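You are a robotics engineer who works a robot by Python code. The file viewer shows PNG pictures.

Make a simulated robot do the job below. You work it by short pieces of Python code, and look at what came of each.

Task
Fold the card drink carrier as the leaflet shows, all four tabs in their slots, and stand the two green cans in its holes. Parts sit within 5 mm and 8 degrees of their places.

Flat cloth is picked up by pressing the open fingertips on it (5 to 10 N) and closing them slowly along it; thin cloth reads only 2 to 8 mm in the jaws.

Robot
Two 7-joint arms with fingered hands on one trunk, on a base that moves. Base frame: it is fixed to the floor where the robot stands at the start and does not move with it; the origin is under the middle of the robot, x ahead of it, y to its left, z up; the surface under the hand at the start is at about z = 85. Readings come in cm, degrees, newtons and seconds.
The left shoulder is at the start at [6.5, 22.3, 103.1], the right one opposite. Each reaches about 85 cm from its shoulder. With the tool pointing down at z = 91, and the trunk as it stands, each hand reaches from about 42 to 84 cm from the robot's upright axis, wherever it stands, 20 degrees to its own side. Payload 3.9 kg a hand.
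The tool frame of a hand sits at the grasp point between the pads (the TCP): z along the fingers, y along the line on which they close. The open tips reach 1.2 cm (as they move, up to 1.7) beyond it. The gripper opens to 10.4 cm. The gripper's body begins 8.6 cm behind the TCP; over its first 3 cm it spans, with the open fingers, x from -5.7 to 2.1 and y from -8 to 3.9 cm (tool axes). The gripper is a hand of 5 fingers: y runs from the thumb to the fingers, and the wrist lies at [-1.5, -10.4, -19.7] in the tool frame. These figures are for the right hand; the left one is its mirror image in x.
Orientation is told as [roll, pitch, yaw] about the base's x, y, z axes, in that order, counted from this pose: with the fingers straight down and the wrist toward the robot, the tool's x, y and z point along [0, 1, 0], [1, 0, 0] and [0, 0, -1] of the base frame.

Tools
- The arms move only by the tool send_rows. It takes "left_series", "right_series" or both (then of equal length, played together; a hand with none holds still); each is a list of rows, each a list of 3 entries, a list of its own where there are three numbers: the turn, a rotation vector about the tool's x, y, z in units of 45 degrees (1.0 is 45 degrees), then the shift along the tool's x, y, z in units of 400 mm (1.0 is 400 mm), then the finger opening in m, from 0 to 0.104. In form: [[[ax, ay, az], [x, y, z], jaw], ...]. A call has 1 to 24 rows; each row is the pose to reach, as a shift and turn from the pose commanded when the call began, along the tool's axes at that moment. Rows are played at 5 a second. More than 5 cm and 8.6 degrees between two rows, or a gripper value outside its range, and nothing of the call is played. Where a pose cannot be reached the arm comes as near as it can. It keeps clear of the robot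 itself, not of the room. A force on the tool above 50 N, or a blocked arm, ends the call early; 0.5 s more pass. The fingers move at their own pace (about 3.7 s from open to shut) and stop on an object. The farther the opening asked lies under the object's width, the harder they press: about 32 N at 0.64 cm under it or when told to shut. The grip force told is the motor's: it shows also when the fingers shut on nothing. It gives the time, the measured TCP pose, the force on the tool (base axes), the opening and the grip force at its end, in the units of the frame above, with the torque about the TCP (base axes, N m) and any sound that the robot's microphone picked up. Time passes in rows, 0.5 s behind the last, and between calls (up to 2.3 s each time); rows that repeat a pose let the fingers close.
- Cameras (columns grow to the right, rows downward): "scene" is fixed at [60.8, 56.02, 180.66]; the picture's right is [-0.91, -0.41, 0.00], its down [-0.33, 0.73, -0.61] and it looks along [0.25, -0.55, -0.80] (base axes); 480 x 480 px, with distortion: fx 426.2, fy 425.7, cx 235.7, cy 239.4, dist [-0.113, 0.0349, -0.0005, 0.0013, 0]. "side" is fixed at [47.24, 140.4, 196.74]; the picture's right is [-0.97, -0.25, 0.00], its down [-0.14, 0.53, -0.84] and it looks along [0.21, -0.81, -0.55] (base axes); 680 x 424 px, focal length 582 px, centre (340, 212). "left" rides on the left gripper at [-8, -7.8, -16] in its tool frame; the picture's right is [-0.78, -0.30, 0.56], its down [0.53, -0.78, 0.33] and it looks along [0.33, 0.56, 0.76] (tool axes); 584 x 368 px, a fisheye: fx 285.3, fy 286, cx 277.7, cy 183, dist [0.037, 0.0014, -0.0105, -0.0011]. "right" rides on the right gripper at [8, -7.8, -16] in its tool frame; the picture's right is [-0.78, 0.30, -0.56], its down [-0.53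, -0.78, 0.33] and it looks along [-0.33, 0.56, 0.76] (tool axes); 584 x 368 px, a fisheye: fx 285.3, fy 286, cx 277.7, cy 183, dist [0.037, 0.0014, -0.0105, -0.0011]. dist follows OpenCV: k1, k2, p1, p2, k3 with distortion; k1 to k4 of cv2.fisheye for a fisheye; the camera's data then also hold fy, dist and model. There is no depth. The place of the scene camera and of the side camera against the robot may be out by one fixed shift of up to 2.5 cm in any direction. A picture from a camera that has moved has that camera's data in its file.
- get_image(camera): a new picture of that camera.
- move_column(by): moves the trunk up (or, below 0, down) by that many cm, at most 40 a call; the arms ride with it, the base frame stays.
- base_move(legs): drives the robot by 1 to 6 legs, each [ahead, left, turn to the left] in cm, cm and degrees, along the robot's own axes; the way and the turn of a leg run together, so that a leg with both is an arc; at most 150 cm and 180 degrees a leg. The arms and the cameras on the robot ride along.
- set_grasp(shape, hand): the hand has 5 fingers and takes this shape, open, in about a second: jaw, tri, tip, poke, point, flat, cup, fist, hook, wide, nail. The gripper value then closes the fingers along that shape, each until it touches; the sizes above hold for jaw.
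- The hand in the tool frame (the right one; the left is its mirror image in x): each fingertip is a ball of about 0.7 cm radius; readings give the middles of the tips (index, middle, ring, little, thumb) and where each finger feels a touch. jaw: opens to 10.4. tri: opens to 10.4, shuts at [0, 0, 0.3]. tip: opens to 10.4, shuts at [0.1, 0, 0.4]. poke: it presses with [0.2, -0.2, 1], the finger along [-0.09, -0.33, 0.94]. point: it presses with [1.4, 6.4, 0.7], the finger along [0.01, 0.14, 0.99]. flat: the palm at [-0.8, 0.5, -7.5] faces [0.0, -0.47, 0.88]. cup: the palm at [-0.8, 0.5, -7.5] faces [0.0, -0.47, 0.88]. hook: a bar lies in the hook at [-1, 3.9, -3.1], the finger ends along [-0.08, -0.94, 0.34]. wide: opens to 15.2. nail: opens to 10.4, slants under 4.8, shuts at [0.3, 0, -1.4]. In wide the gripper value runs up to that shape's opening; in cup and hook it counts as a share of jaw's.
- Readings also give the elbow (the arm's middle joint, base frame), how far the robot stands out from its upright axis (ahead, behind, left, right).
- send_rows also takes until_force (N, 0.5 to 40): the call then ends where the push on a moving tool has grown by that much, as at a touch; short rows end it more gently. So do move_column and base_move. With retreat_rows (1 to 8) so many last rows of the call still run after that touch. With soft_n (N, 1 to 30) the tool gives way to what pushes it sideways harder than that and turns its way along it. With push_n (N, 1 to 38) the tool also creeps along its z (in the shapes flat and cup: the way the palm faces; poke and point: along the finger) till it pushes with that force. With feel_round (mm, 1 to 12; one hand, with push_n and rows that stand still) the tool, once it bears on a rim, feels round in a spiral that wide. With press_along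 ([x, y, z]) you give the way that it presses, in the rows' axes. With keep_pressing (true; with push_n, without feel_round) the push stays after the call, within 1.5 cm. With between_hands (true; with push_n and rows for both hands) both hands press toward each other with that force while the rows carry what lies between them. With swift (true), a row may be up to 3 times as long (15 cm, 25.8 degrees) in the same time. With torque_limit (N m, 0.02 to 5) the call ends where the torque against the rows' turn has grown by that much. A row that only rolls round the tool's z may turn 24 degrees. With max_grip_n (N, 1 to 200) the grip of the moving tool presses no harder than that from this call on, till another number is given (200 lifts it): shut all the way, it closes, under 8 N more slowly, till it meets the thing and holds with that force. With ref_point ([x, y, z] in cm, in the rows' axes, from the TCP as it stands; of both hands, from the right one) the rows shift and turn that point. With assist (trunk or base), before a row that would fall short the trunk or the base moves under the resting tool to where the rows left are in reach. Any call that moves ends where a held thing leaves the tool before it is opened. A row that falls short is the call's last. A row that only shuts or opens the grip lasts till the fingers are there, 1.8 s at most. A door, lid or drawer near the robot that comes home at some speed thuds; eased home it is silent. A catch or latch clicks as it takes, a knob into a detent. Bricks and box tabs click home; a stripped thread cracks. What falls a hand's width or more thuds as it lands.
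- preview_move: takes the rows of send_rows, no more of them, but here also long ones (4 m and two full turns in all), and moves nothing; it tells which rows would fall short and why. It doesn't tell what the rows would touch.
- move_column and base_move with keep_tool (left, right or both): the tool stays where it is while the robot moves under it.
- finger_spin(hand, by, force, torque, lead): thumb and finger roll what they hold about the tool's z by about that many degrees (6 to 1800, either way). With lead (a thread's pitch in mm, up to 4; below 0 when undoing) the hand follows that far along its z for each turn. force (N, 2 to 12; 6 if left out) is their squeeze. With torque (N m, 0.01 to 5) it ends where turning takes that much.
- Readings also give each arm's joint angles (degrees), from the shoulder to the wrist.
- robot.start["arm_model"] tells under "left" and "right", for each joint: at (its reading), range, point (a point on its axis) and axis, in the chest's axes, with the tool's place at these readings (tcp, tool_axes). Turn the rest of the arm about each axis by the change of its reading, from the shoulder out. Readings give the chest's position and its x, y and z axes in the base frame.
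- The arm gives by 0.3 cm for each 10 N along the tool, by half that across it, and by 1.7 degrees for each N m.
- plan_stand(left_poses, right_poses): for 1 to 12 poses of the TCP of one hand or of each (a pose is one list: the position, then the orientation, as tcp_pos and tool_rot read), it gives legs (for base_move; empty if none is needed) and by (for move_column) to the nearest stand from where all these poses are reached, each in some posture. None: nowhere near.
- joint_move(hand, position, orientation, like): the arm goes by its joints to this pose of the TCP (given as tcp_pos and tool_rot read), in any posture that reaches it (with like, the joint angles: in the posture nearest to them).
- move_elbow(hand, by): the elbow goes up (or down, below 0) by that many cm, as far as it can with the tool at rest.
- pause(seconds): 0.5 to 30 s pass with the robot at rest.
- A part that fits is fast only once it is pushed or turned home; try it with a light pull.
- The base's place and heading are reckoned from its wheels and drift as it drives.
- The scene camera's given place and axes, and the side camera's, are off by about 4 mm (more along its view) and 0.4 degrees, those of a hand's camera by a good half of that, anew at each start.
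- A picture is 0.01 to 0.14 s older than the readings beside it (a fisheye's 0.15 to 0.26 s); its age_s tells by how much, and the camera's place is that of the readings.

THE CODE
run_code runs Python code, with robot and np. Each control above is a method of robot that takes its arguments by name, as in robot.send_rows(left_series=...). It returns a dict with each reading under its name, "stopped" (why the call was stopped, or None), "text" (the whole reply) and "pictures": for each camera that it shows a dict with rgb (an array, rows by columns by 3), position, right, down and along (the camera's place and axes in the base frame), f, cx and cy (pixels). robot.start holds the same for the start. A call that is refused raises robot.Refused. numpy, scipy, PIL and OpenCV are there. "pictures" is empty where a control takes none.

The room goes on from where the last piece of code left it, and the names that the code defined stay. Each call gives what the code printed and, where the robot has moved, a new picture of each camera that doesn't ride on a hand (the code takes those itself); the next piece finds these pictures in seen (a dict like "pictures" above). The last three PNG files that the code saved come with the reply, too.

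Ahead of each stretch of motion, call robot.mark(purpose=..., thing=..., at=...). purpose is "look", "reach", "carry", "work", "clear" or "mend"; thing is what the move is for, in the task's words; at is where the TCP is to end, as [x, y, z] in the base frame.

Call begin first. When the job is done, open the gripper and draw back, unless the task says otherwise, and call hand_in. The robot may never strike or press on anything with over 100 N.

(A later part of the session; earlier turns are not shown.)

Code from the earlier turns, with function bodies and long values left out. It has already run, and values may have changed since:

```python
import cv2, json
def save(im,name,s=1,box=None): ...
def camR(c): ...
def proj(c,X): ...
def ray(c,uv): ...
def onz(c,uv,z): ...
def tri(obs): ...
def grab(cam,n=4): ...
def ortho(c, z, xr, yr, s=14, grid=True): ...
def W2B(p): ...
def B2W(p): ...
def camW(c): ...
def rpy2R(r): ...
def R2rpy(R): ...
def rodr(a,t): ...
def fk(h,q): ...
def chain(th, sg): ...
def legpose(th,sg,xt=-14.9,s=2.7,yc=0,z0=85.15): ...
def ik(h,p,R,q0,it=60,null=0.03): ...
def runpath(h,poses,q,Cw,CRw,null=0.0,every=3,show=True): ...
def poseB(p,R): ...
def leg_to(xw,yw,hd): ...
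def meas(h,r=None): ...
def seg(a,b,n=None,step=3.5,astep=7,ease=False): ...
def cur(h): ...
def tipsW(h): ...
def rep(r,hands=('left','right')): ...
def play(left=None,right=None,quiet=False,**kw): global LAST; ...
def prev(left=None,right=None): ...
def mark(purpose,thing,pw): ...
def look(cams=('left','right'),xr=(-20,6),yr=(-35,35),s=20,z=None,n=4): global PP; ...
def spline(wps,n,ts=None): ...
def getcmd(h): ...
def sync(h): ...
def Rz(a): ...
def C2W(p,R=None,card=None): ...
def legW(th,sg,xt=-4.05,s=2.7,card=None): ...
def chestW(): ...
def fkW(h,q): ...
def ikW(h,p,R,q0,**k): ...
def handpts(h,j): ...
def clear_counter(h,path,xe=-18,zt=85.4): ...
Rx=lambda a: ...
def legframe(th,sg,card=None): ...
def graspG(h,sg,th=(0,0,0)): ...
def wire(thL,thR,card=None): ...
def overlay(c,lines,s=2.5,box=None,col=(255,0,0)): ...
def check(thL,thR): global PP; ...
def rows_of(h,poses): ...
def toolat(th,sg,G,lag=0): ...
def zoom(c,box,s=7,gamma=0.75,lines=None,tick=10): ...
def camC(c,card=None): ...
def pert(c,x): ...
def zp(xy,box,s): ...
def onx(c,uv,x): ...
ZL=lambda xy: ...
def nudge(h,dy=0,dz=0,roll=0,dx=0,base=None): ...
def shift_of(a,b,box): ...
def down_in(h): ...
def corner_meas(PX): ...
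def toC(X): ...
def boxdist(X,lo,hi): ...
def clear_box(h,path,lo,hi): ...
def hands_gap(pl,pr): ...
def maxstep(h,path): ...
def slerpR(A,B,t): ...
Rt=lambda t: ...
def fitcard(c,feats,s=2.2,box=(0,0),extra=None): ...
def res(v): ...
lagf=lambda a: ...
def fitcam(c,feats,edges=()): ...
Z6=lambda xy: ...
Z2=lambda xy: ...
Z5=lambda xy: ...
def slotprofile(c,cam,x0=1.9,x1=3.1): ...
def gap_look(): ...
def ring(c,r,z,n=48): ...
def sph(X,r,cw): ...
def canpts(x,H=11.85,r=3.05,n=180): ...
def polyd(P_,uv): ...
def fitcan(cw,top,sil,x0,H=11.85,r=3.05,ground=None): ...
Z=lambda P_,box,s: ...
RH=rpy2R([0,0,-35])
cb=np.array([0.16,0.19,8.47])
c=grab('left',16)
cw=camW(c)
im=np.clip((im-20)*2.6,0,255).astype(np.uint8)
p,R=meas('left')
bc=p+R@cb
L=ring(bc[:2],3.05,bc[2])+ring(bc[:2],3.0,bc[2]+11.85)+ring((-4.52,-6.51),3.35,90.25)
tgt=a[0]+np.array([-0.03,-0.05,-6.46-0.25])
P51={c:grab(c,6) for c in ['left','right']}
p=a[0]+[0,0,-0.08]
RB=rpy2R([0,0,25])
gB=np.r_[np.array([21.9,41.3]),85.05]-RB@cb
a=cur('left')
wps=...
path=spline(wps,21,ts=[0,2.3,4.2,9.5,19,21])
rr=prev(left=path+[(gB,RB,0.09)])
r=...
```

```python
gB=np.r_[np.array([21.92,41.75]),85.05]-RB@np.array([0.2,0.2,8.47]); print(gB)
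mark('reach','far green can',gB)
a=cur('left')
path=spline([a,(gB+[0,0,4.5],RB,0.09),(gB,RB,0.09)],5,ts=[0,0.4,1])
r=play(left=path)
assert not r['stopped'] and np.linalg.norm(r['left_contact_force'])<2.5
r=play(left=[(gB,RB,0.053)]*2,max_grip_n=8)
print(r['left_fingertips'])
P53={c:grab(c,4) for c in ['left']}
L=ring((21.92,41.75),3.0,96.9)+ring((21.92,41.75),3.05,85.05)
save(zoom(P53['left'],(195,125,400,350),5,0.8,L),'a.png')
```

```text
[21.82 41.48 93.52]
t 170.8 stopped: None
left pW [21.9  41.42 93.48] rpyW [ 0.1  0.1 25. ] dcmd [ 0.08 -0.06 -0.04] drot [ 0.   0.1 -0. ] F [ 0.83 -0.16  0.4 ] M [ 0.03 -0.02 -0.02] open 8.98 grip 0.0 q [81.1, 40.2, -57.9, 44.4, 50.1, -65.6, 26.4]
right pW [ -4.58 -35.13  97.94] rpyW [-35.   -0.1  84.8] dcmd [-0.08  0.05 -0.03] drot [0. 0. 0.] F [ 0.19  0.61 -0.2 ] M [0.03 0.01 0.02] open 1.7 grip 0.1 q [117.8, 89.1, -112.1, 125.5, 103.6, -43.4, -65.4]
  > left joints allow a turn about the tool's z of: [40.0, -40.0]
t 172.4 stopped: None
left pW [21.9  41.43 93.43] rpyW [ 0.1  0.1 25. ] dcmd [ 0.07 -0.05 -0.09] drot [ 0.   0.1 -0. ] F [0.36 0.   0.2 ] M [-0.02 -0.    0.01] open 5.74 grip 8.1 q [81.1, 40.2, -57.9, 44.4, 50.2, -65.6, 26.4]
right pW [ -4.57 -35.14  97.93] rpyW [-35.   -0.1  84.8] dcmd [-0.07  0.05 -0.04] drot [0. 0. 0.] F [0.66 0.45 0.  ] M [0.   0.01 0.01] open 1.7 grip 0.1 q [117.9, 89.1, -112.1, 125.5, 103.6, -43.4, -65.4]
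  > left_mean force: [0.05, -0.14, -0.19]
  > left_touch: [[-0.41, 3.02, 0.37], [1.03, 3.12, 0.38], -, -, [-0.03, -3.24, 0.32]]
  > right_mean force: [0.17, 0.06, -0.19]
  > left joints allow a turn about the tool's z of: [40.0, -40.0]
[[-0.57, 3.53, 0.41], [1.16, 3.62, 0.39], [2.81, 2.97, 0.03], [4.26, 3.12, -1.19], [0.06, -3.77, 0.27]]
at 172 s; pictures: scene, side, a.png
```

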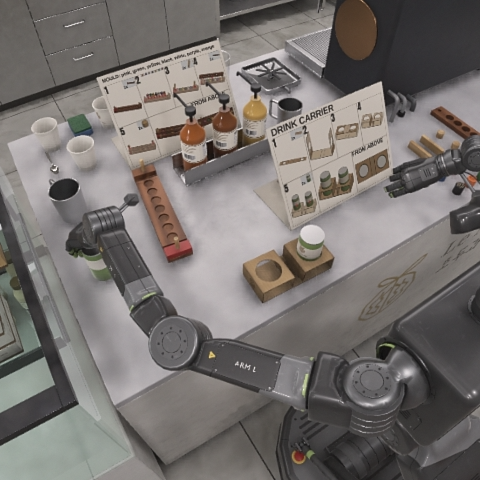

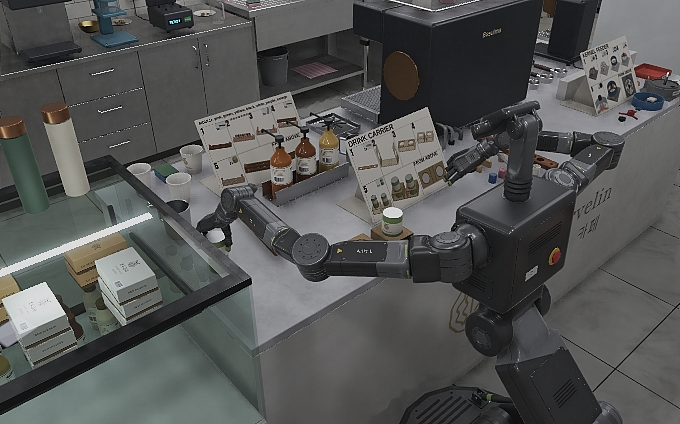

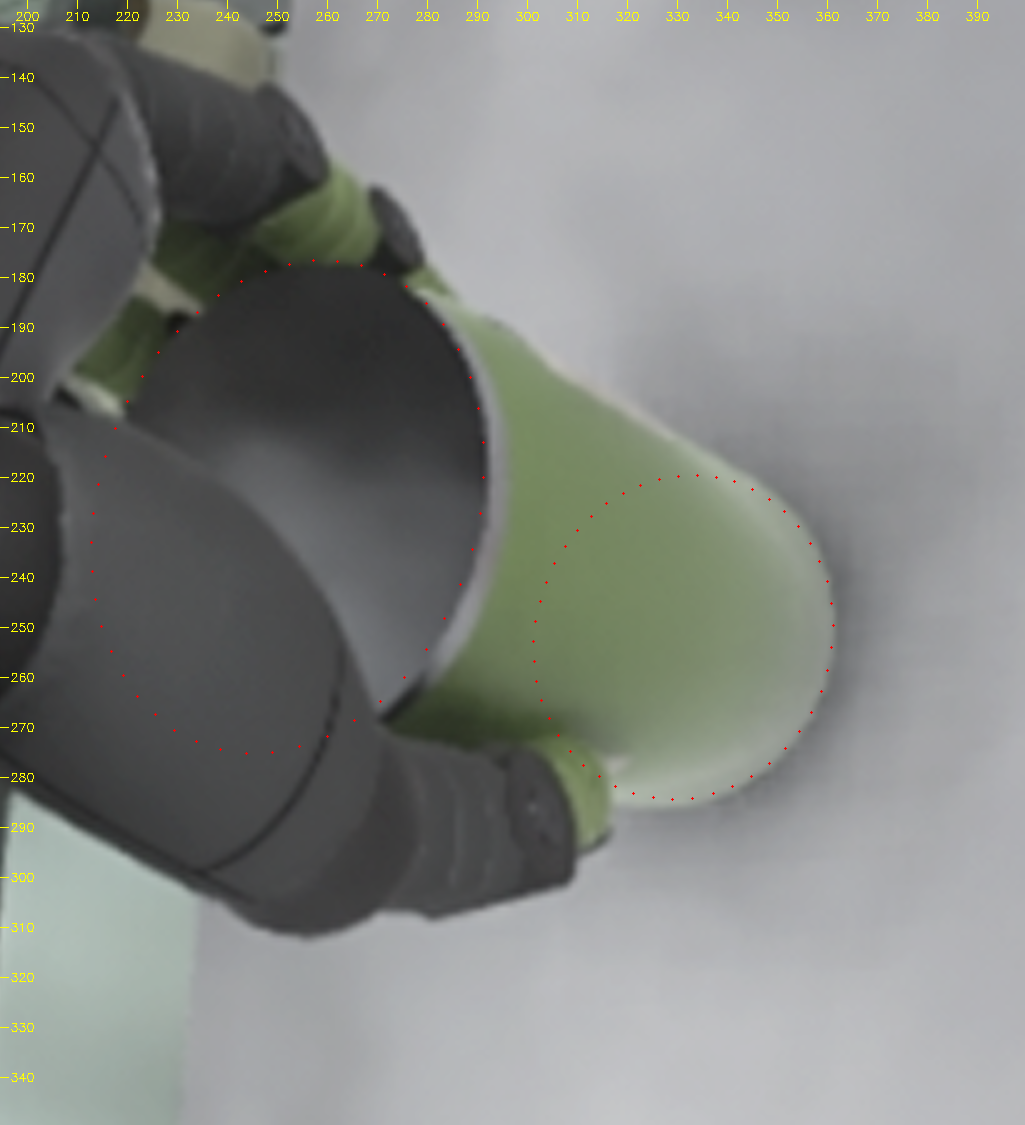

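```python
RL=rpy2R([0,0,-25]); cb2=np.array([0.15,0.08,8.42])
HL=np.array([-3.78,5.86]); hv=np.r_[HL,92.0]-RL@cb2
mark('carry','far green can, to the left hole',hv+[0,0,-6.5])
r=play(left=seg(cur('left'),(gB+[0,0,3],RB,0.053),3,ease=True))
assert not r['stopped'] and r['left_contact_force'][2]<-1.8 and r['left_opening']>5.4
a=cur('left')
wps=[a,(np.array([14.5,35,100.3]),rpy2R([0,0,15]),0.053),(np.array([4,21,101.6]),rpy2R([0,0,-6]),0.053),(hv+[0.9,1.8,0.7],rpy2R([0,0,-22.5]),0.053),(hv,RL,0.053)]
path=spline(wps,17,ts=[0,0.27,0.58,0.88,1])
print(maxstep('left',path)); rr=prev(left=path+[(hv+[0,0,-7],RL,0.053)])
if 'every row is in reach' in rr:
    r=play(left=path)
    P54={c:grab(c,6) for c in ['left','right']}
    cw=camW(P54['left']); print(cw['position'])
    p,R=meas('left'); bc=p+R@cb2; print(bc)
    L=ring(bc[:2],3.05,bc[2])+ring(bc[:2],3.0,bc[2]+11.85)+ring(HL,3.35,90.25)
    save(zoom(P54['left'],(205,100,430,340),5,0.8,L),'a.png')
    save(ortho(cw,90.25,(-12,4),(-14,12),45),'b.png')
```

```text
t 173.5 stopped: None
left pW [21.84 41.39 96.56] rpyW [ 0.1  0.1 25. ] dcmd [ 0.02 -0.09  0.04] drot [ 0.   0.1 -0. ] F [-0.17 -0.11 -3.8 ] M [-0.04 -0.01  0.01] open 5.66 grip 8.6 q [84.0, 40.1, -57.2, 44.5, 50.0, -68.9, 25.5]
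right pW [ -4.57 -35.11  97.94] rpyW [-35.   -0.1  84.8] dcmd [-0.07  0.07 -0.03] drot [0. 0. 0.] F [ 0.89 -0.6   0.1 ] M [ 0.01 -0.    0.01] open 1.7 grip 0.0 q [117.9, 89.2, -112.0, 125.5, 103.5, -43.4, -65.4]
  > left_touch: [[-0.47, 3.01, 0.39], [1.02, 3.05, 0.39], -, -, [-0.02, -3.24, 0.37]]
  > left joints allow a turn about the tool's z of: [30.0, -40.0]
(np.float64(3.6), np.float64(3.98))
PREVIEW every row is in reach
left fingertips at the last pose, as now bent (base frame): [[77.3, -5.5, 93.1], [78.8, -4.7, 93.1], [79.9, -3.3, 93.4], [81.3, -2.7, 94.6], [74.0, 1.1, 93.2]]
t 178.1 stopped: None
left pW [ -3.88   5.74 100.52] rpyW [  0.    0.  -24.9] dcmd [ 0.04 -0.01  0.1 ] drot [0.  0.  0.1] F [-0.15  1.11 -3.  ] M [-0.01  0.01  0.  ] open 5.58 grip 7.6 q [77.4, 45.0, -57.3, 126.4, 64.0, -89.5, 47.4]
right pW [ -4.38 -35.16  97.92] rpyW [-35.   -0.1  84.8] dcmd [ 0.11  0.02 -0.05] drot [0. 0. 0.] F [-0.27 -0.67  0.3 ] M [-0.03  0.02  0.  ] open 1.7 grip 0.0 q [118.0, 89.2, -111.9, 125.5, 103.6, -43.5, -65.3]
  > left_touch: [[-0.41, 3.04, 0.42], [1.0, 3.11, 0.44], -, -, [0.0, -3.14, 0.25]]
  > left joints allow a turn about the tool's z of: [210.0, -150.0]
[-14.3    1.78 116.41]
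[-3.74  5.85 92.1 ]
at 178 s; pictures: scene, side, a.png, b.png
```

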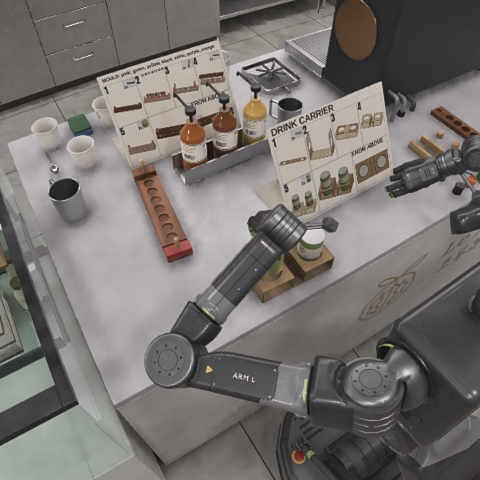

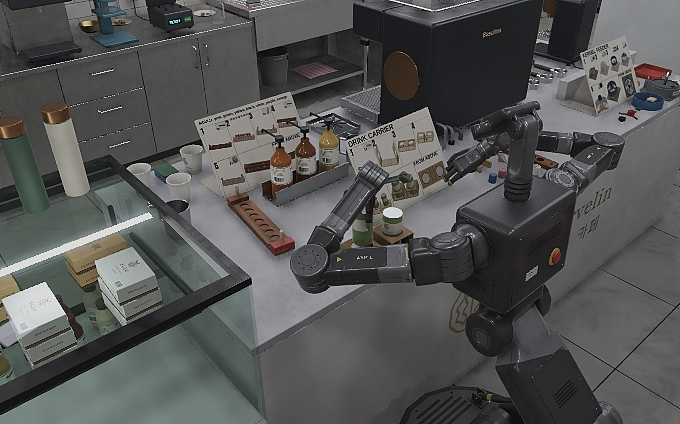

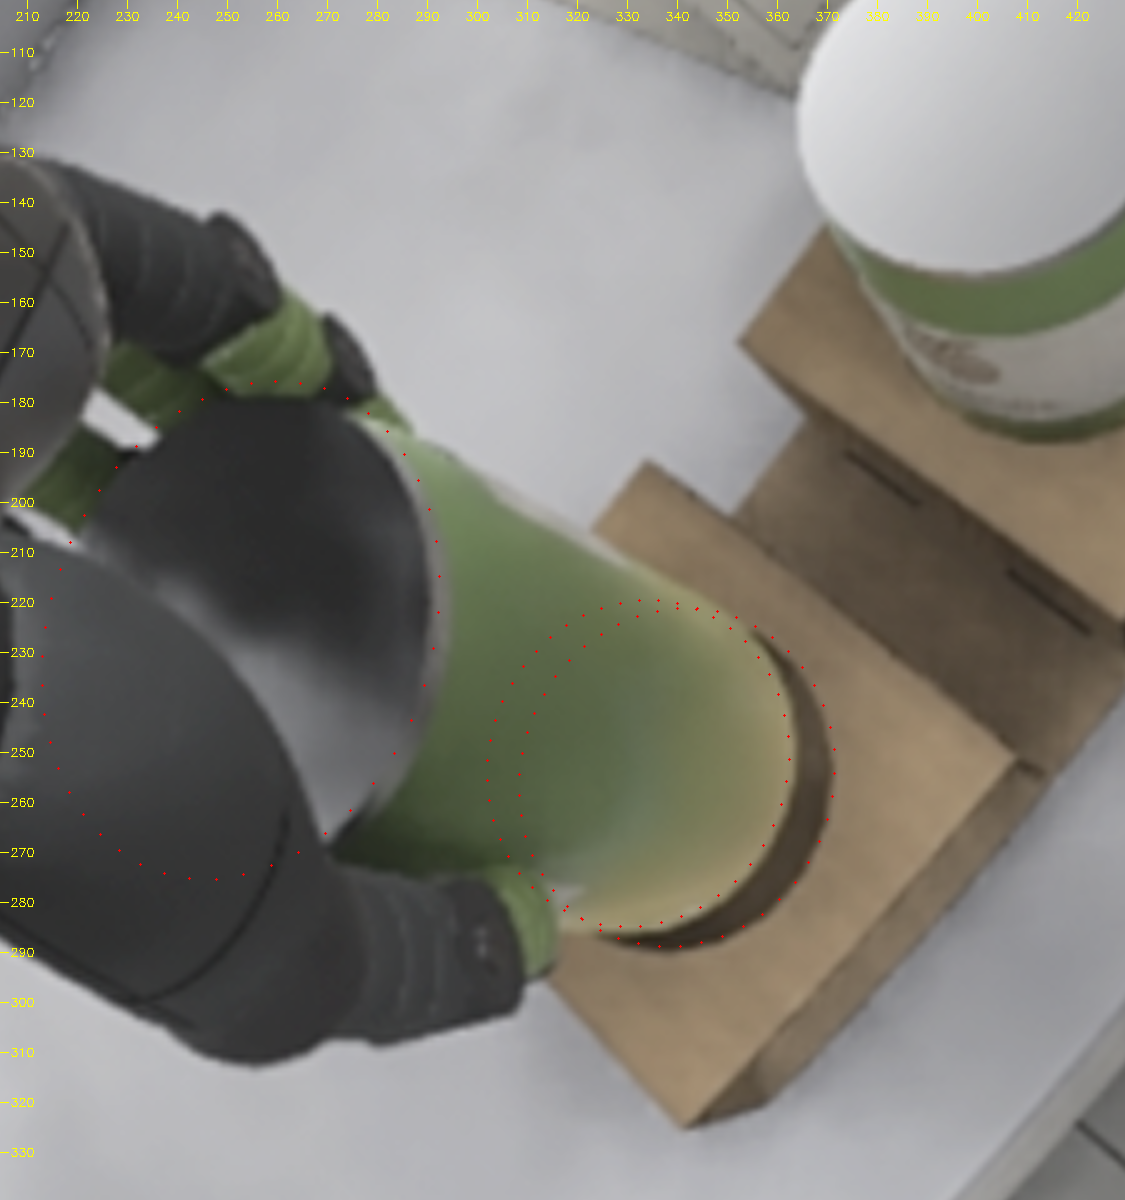

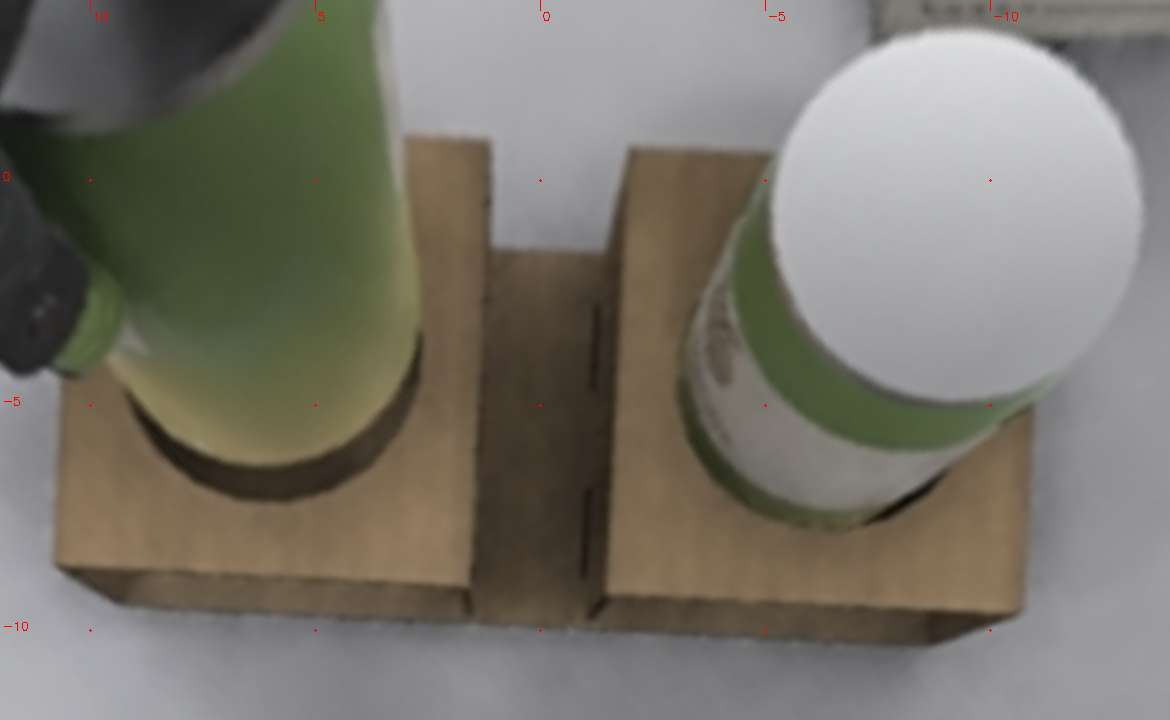

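```python
a=cur('left'); xy=a[0][:2]+[0.06,0.1]; tgt=np.r_[xy,93.5]
mark('carry','far green can, into the left hole',tgt)
path=spline([a,(np.r_[xy,99.2],RL,0.053),(np.r_[xy,94.5],RL,0.053),(tgt,RL,0.053)],16,ts=[0,0.17,0.75,1])
r=play(left=path,until_force=3.3)
P55={c:grab(c,6) for c in ['left']}
cw=camW(P55['left']); print(cw['position'])
save(zoom(P55['left'],(205,100,430,340),5,0.8),'a.png')
save(ortho(cw,90.25,(-12,4),(-14,12),45),'b.png')
```

```text
t 182.2 stopped: stopped in row 16 (left hand): the force on the tool changed by as much as was asked; the commanded pose now lies on the row's line, as far along as the tool got
left pW [-3.94  5.92 93.75] rpyW [  0.1   0.  -25. ] dcmd [-0.05  0.03 -0.07] drot [ 0.1 -0.1  0. ] F [-0.35 -1.08 -2.3 ] M [ 0.01 -0.02  0.  ] open 5.58 grip 7.7 q [69.3, 47.4, -62.4, 127.8, 54.4, -82.1, 47.7]
right pW [ -4.4  -35.18  97.92] rpyW [-35.   -0.1  84.8] dcmd [ 0.1   0.01 -0.05] drot [0. 0. 0.] F [-0.3  -0.45  0.  ] M [ 0.01 -0.01  0.01] open 1.7 grip 0.0 q [117.9, 89.1, -112.0, 125.5, 103.6, -43.4, -65.4]
  > left_touch: [[-0.34, 2.96, 0.46], [1.06, 3.09, 0.39], -, -, [-0.03, -3.22, 0.33]]
  > left joints allow a turn about the tool's z of: [210.0, -120.0]
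  > stopped in row 16 (left hand): the force on the tool changed by as much as was asked; the commanded pose now lies on the row's line, as far along as the tool got
[-14.39   1.8  109.78]
at 182 s; pictures: scene, side, a.png, b.png
```

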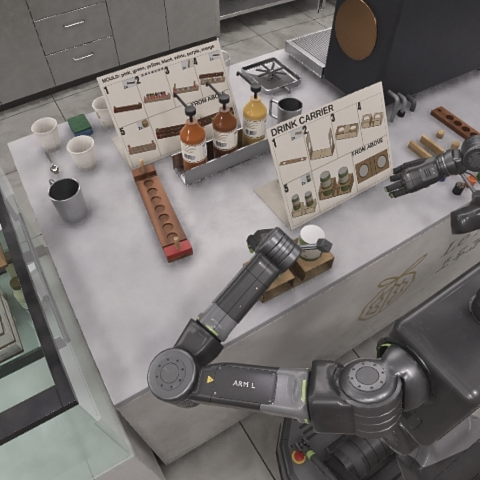

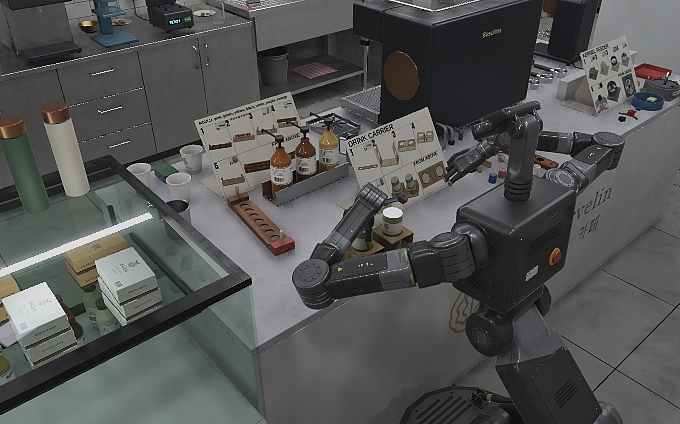

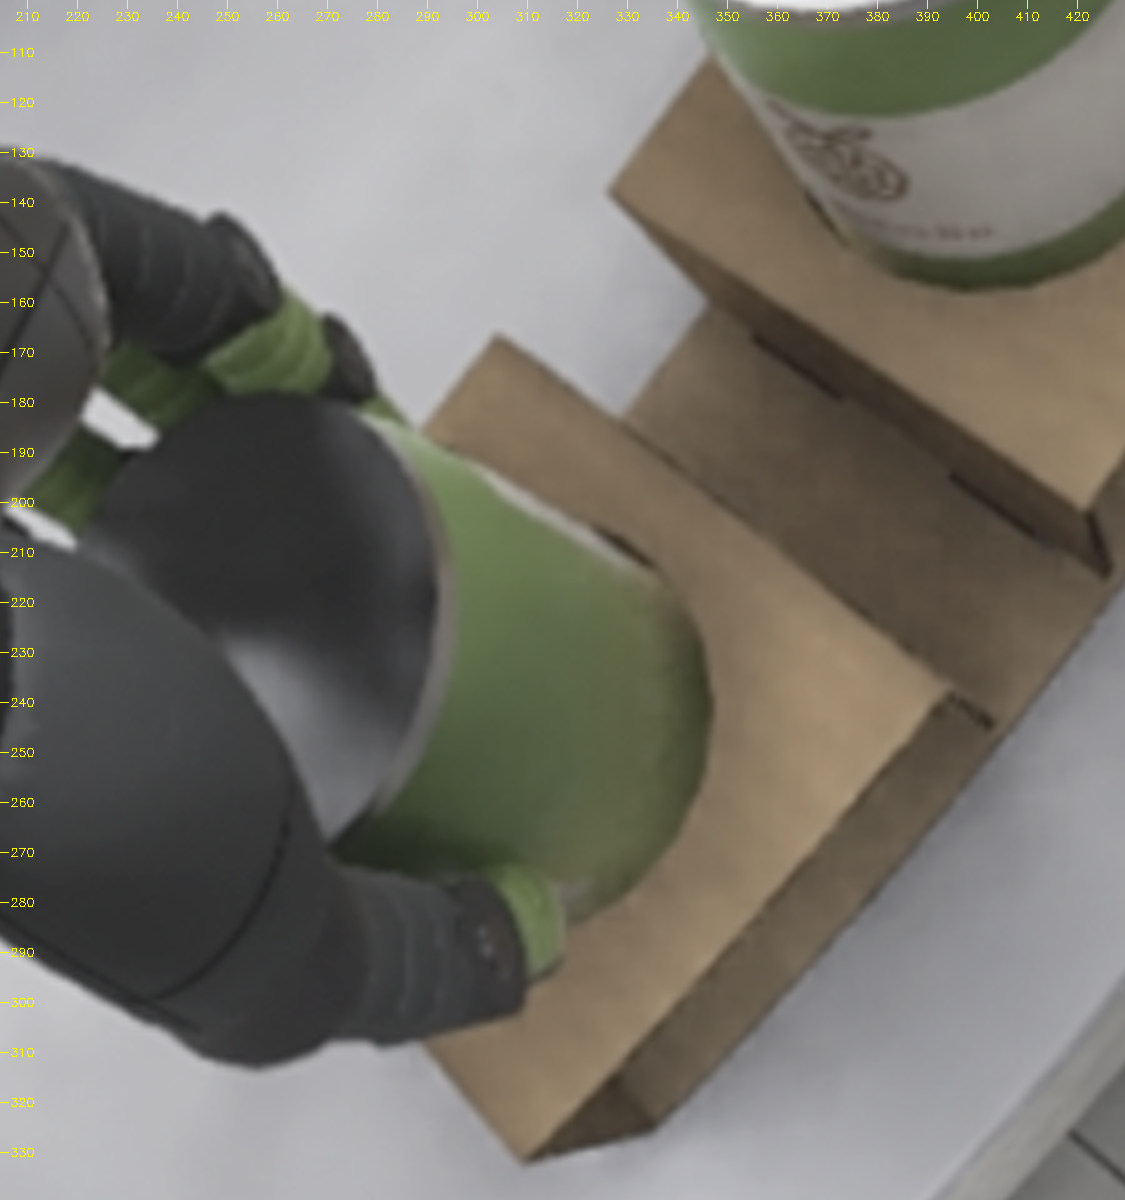

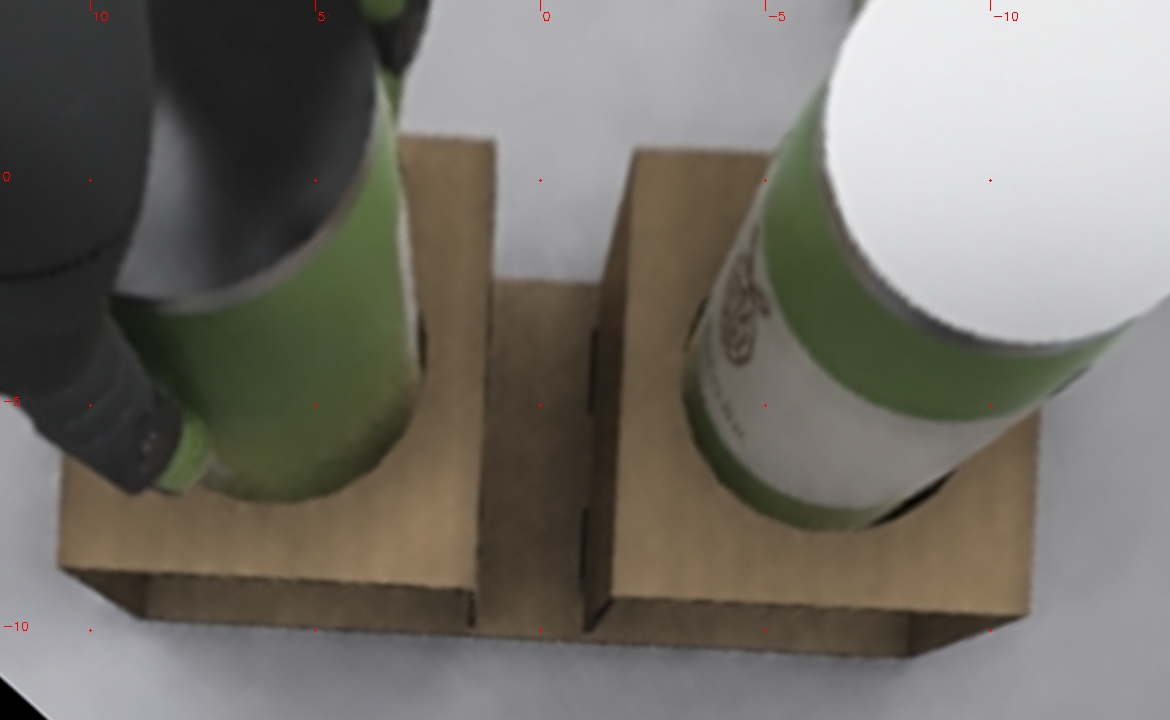

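```python
a=cur('left'); p=a[0]+[0,0,-0.1]
up=np.array([-4.6,6.4,102.0])
mark('clear','green can in the left hole',up)
r=play(left=[(p,RL,0.053),(p,RL,0.085)],quiet=True)
assert r['left_opening']>7.5 and not r['stopped']
a=cur('left')
r=play(left=spline([a,(p+[0,0,4.8],rpy2R([0,0,-16]),0.085),(up,rpy2R([0,0,-3]),0.085)],5,ts=[0,0.6,1]))
P56={c:grab(c,16) for c in ['left']}
cw=camW(P56['left']); print(cw['position'])
save(P56['left']['rgb'],'a.png',2.2)
save(np.vstack([ortho(cw,z,(-11,3),(-14,12),42) for z in (90.25,97.15)]),'b.png')
im=ortho(cw,85.28,(-11,2),(-5,5),70).astype(float)
save(np.clip((im-20)*2.6,0,255).astype(np.uint8),'c.png')
```

```text
t 185.1 stopped: None
left pW [ -4.73   6.42 101.89] rpyW [ 0.1 -0.1 -3.1] dcmd [-0.13  0.02 -0.11] drot [ 0.1 -0.1 -0.1] F [-0.56  0.47 -0.5 ] M [-0.02 -0.01  0.03] open 8.56 grip 0.1 q [82.3, 40.4, -60.3, 129.0, 59.1, -104.7, 71.7]
right pW [ -4.42 -35.19  97.91] rpyW [-35.   -0.1  84.8] dcmd [ 0.07 -0.01 -0.06] drot [0. 0. 0.] F [ 0.19  0.61 -0.5 ] M [-0.02  0.03 -0.02] open 1.7 grip 0.1 q [117.8, 89.1, -112.1, 125.5, 103.6, -43.4, -65.4]
  > left joints allow a turn about the tool's z of: [230.0, -130.0]
[-12.9   -1.3  117.93]
at 185 s; pictures: scene, side, a.png, b.png, c.png
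```

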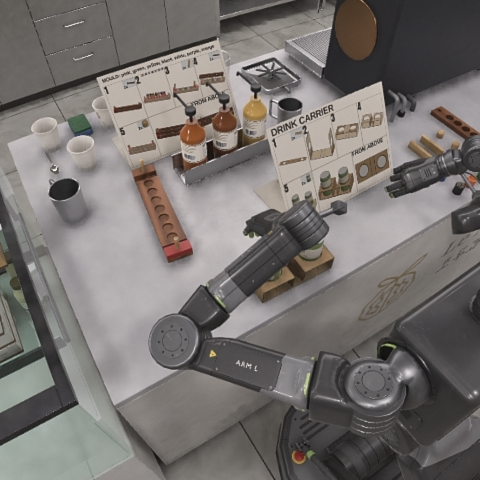

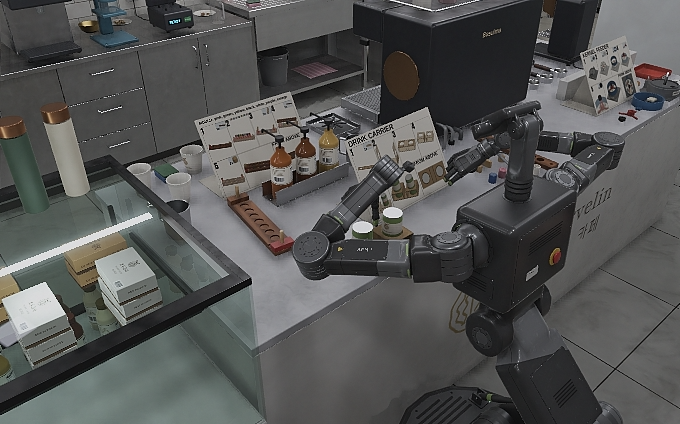

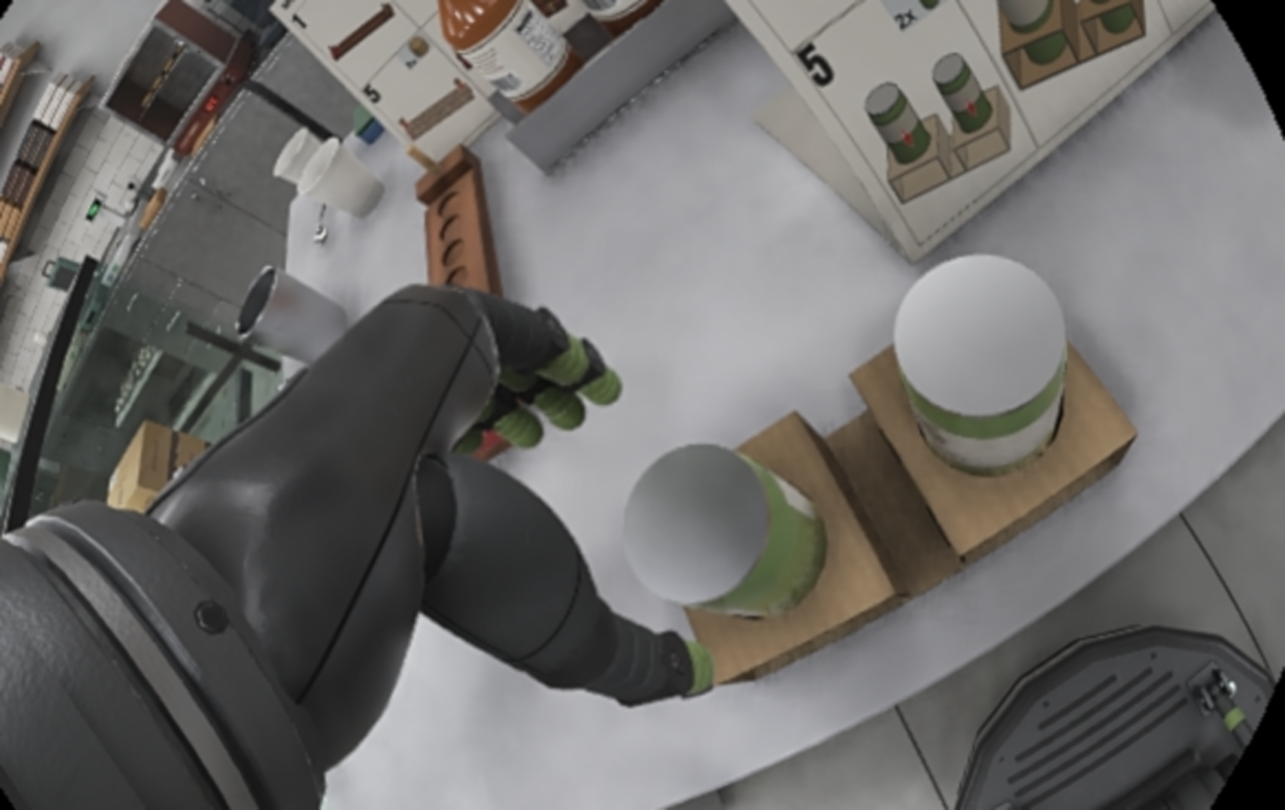

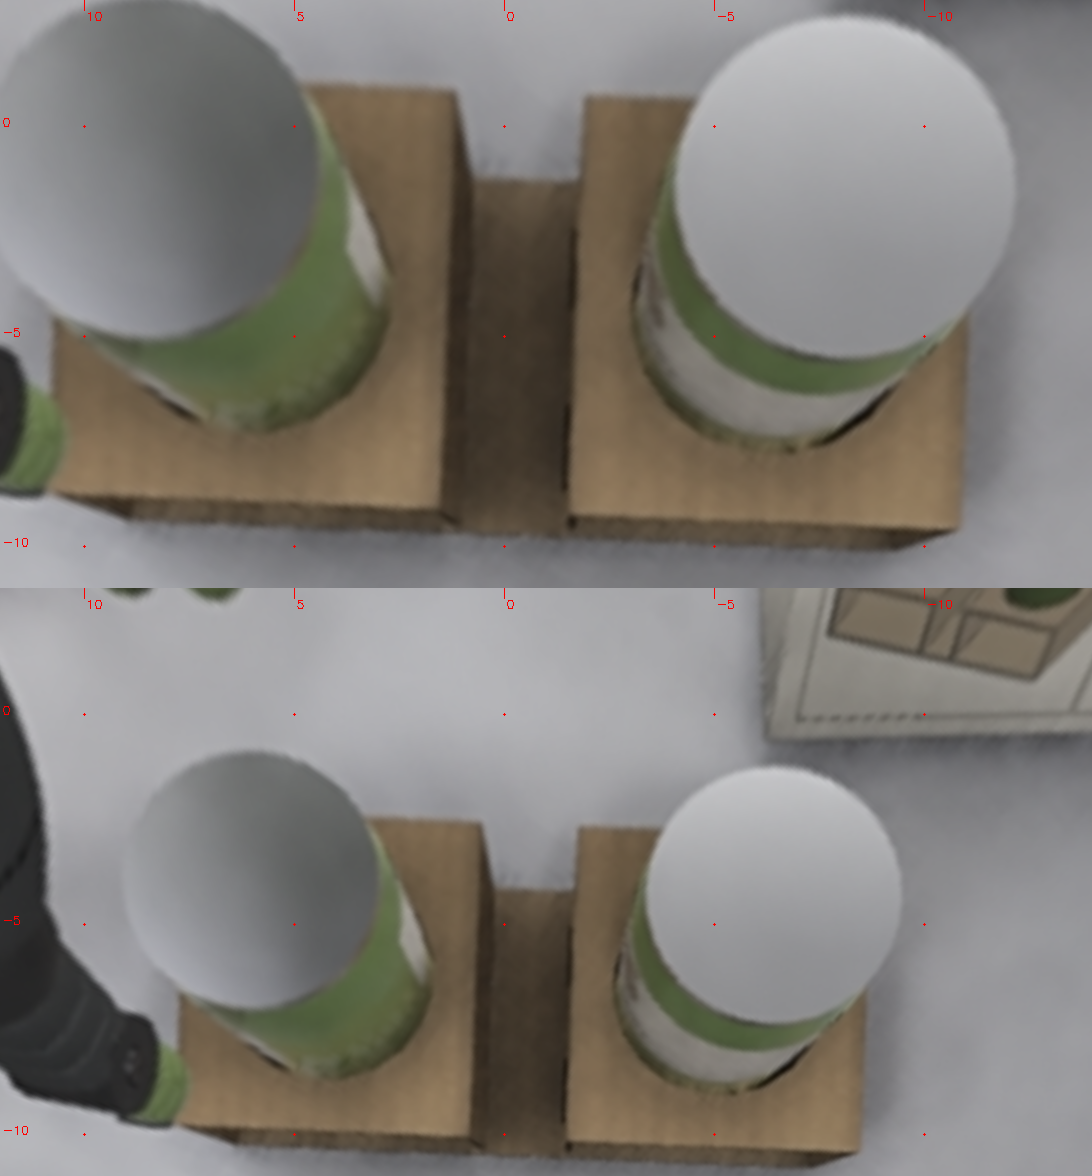

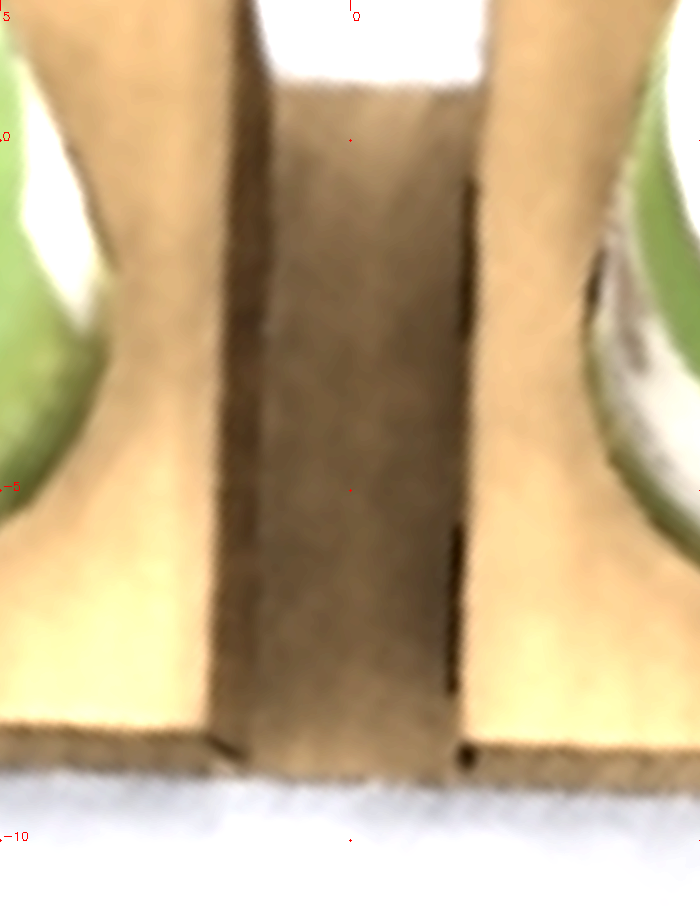

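```python
import re
names=sorted([k for k in globals() if re.fullmatch(r'P\d+',k) and isinstance(globals()[k],dict)],key=lambda s:int(s[1:]))
th=[]
for k in names:
    if int(k[1:])>37: continue
    for cam in ('left','right'):
        d=globals()[k]
        if cam in d:
            im=cv2.resize(d[cam]['rgb'],(292,184),interpolation=cv2.INTER_AREA).copy(); cv2.putText(im,k+cam[0],(4,16),0,0.55,(255,255,0),2); th.append(im)
while len(th)%30: th.append(np.zeros_like(th[0]))
print(len(th))
for i,n in zip(range(0,len(th),30),['a.png','b.png','c.png']):
    save(np.vstack([np.hstack(th[i+j*5:i+j*5+5]) for j in range(6)]),n)
```

```text
90
at 185 s; pictures: a.png, b.png, c.png
```

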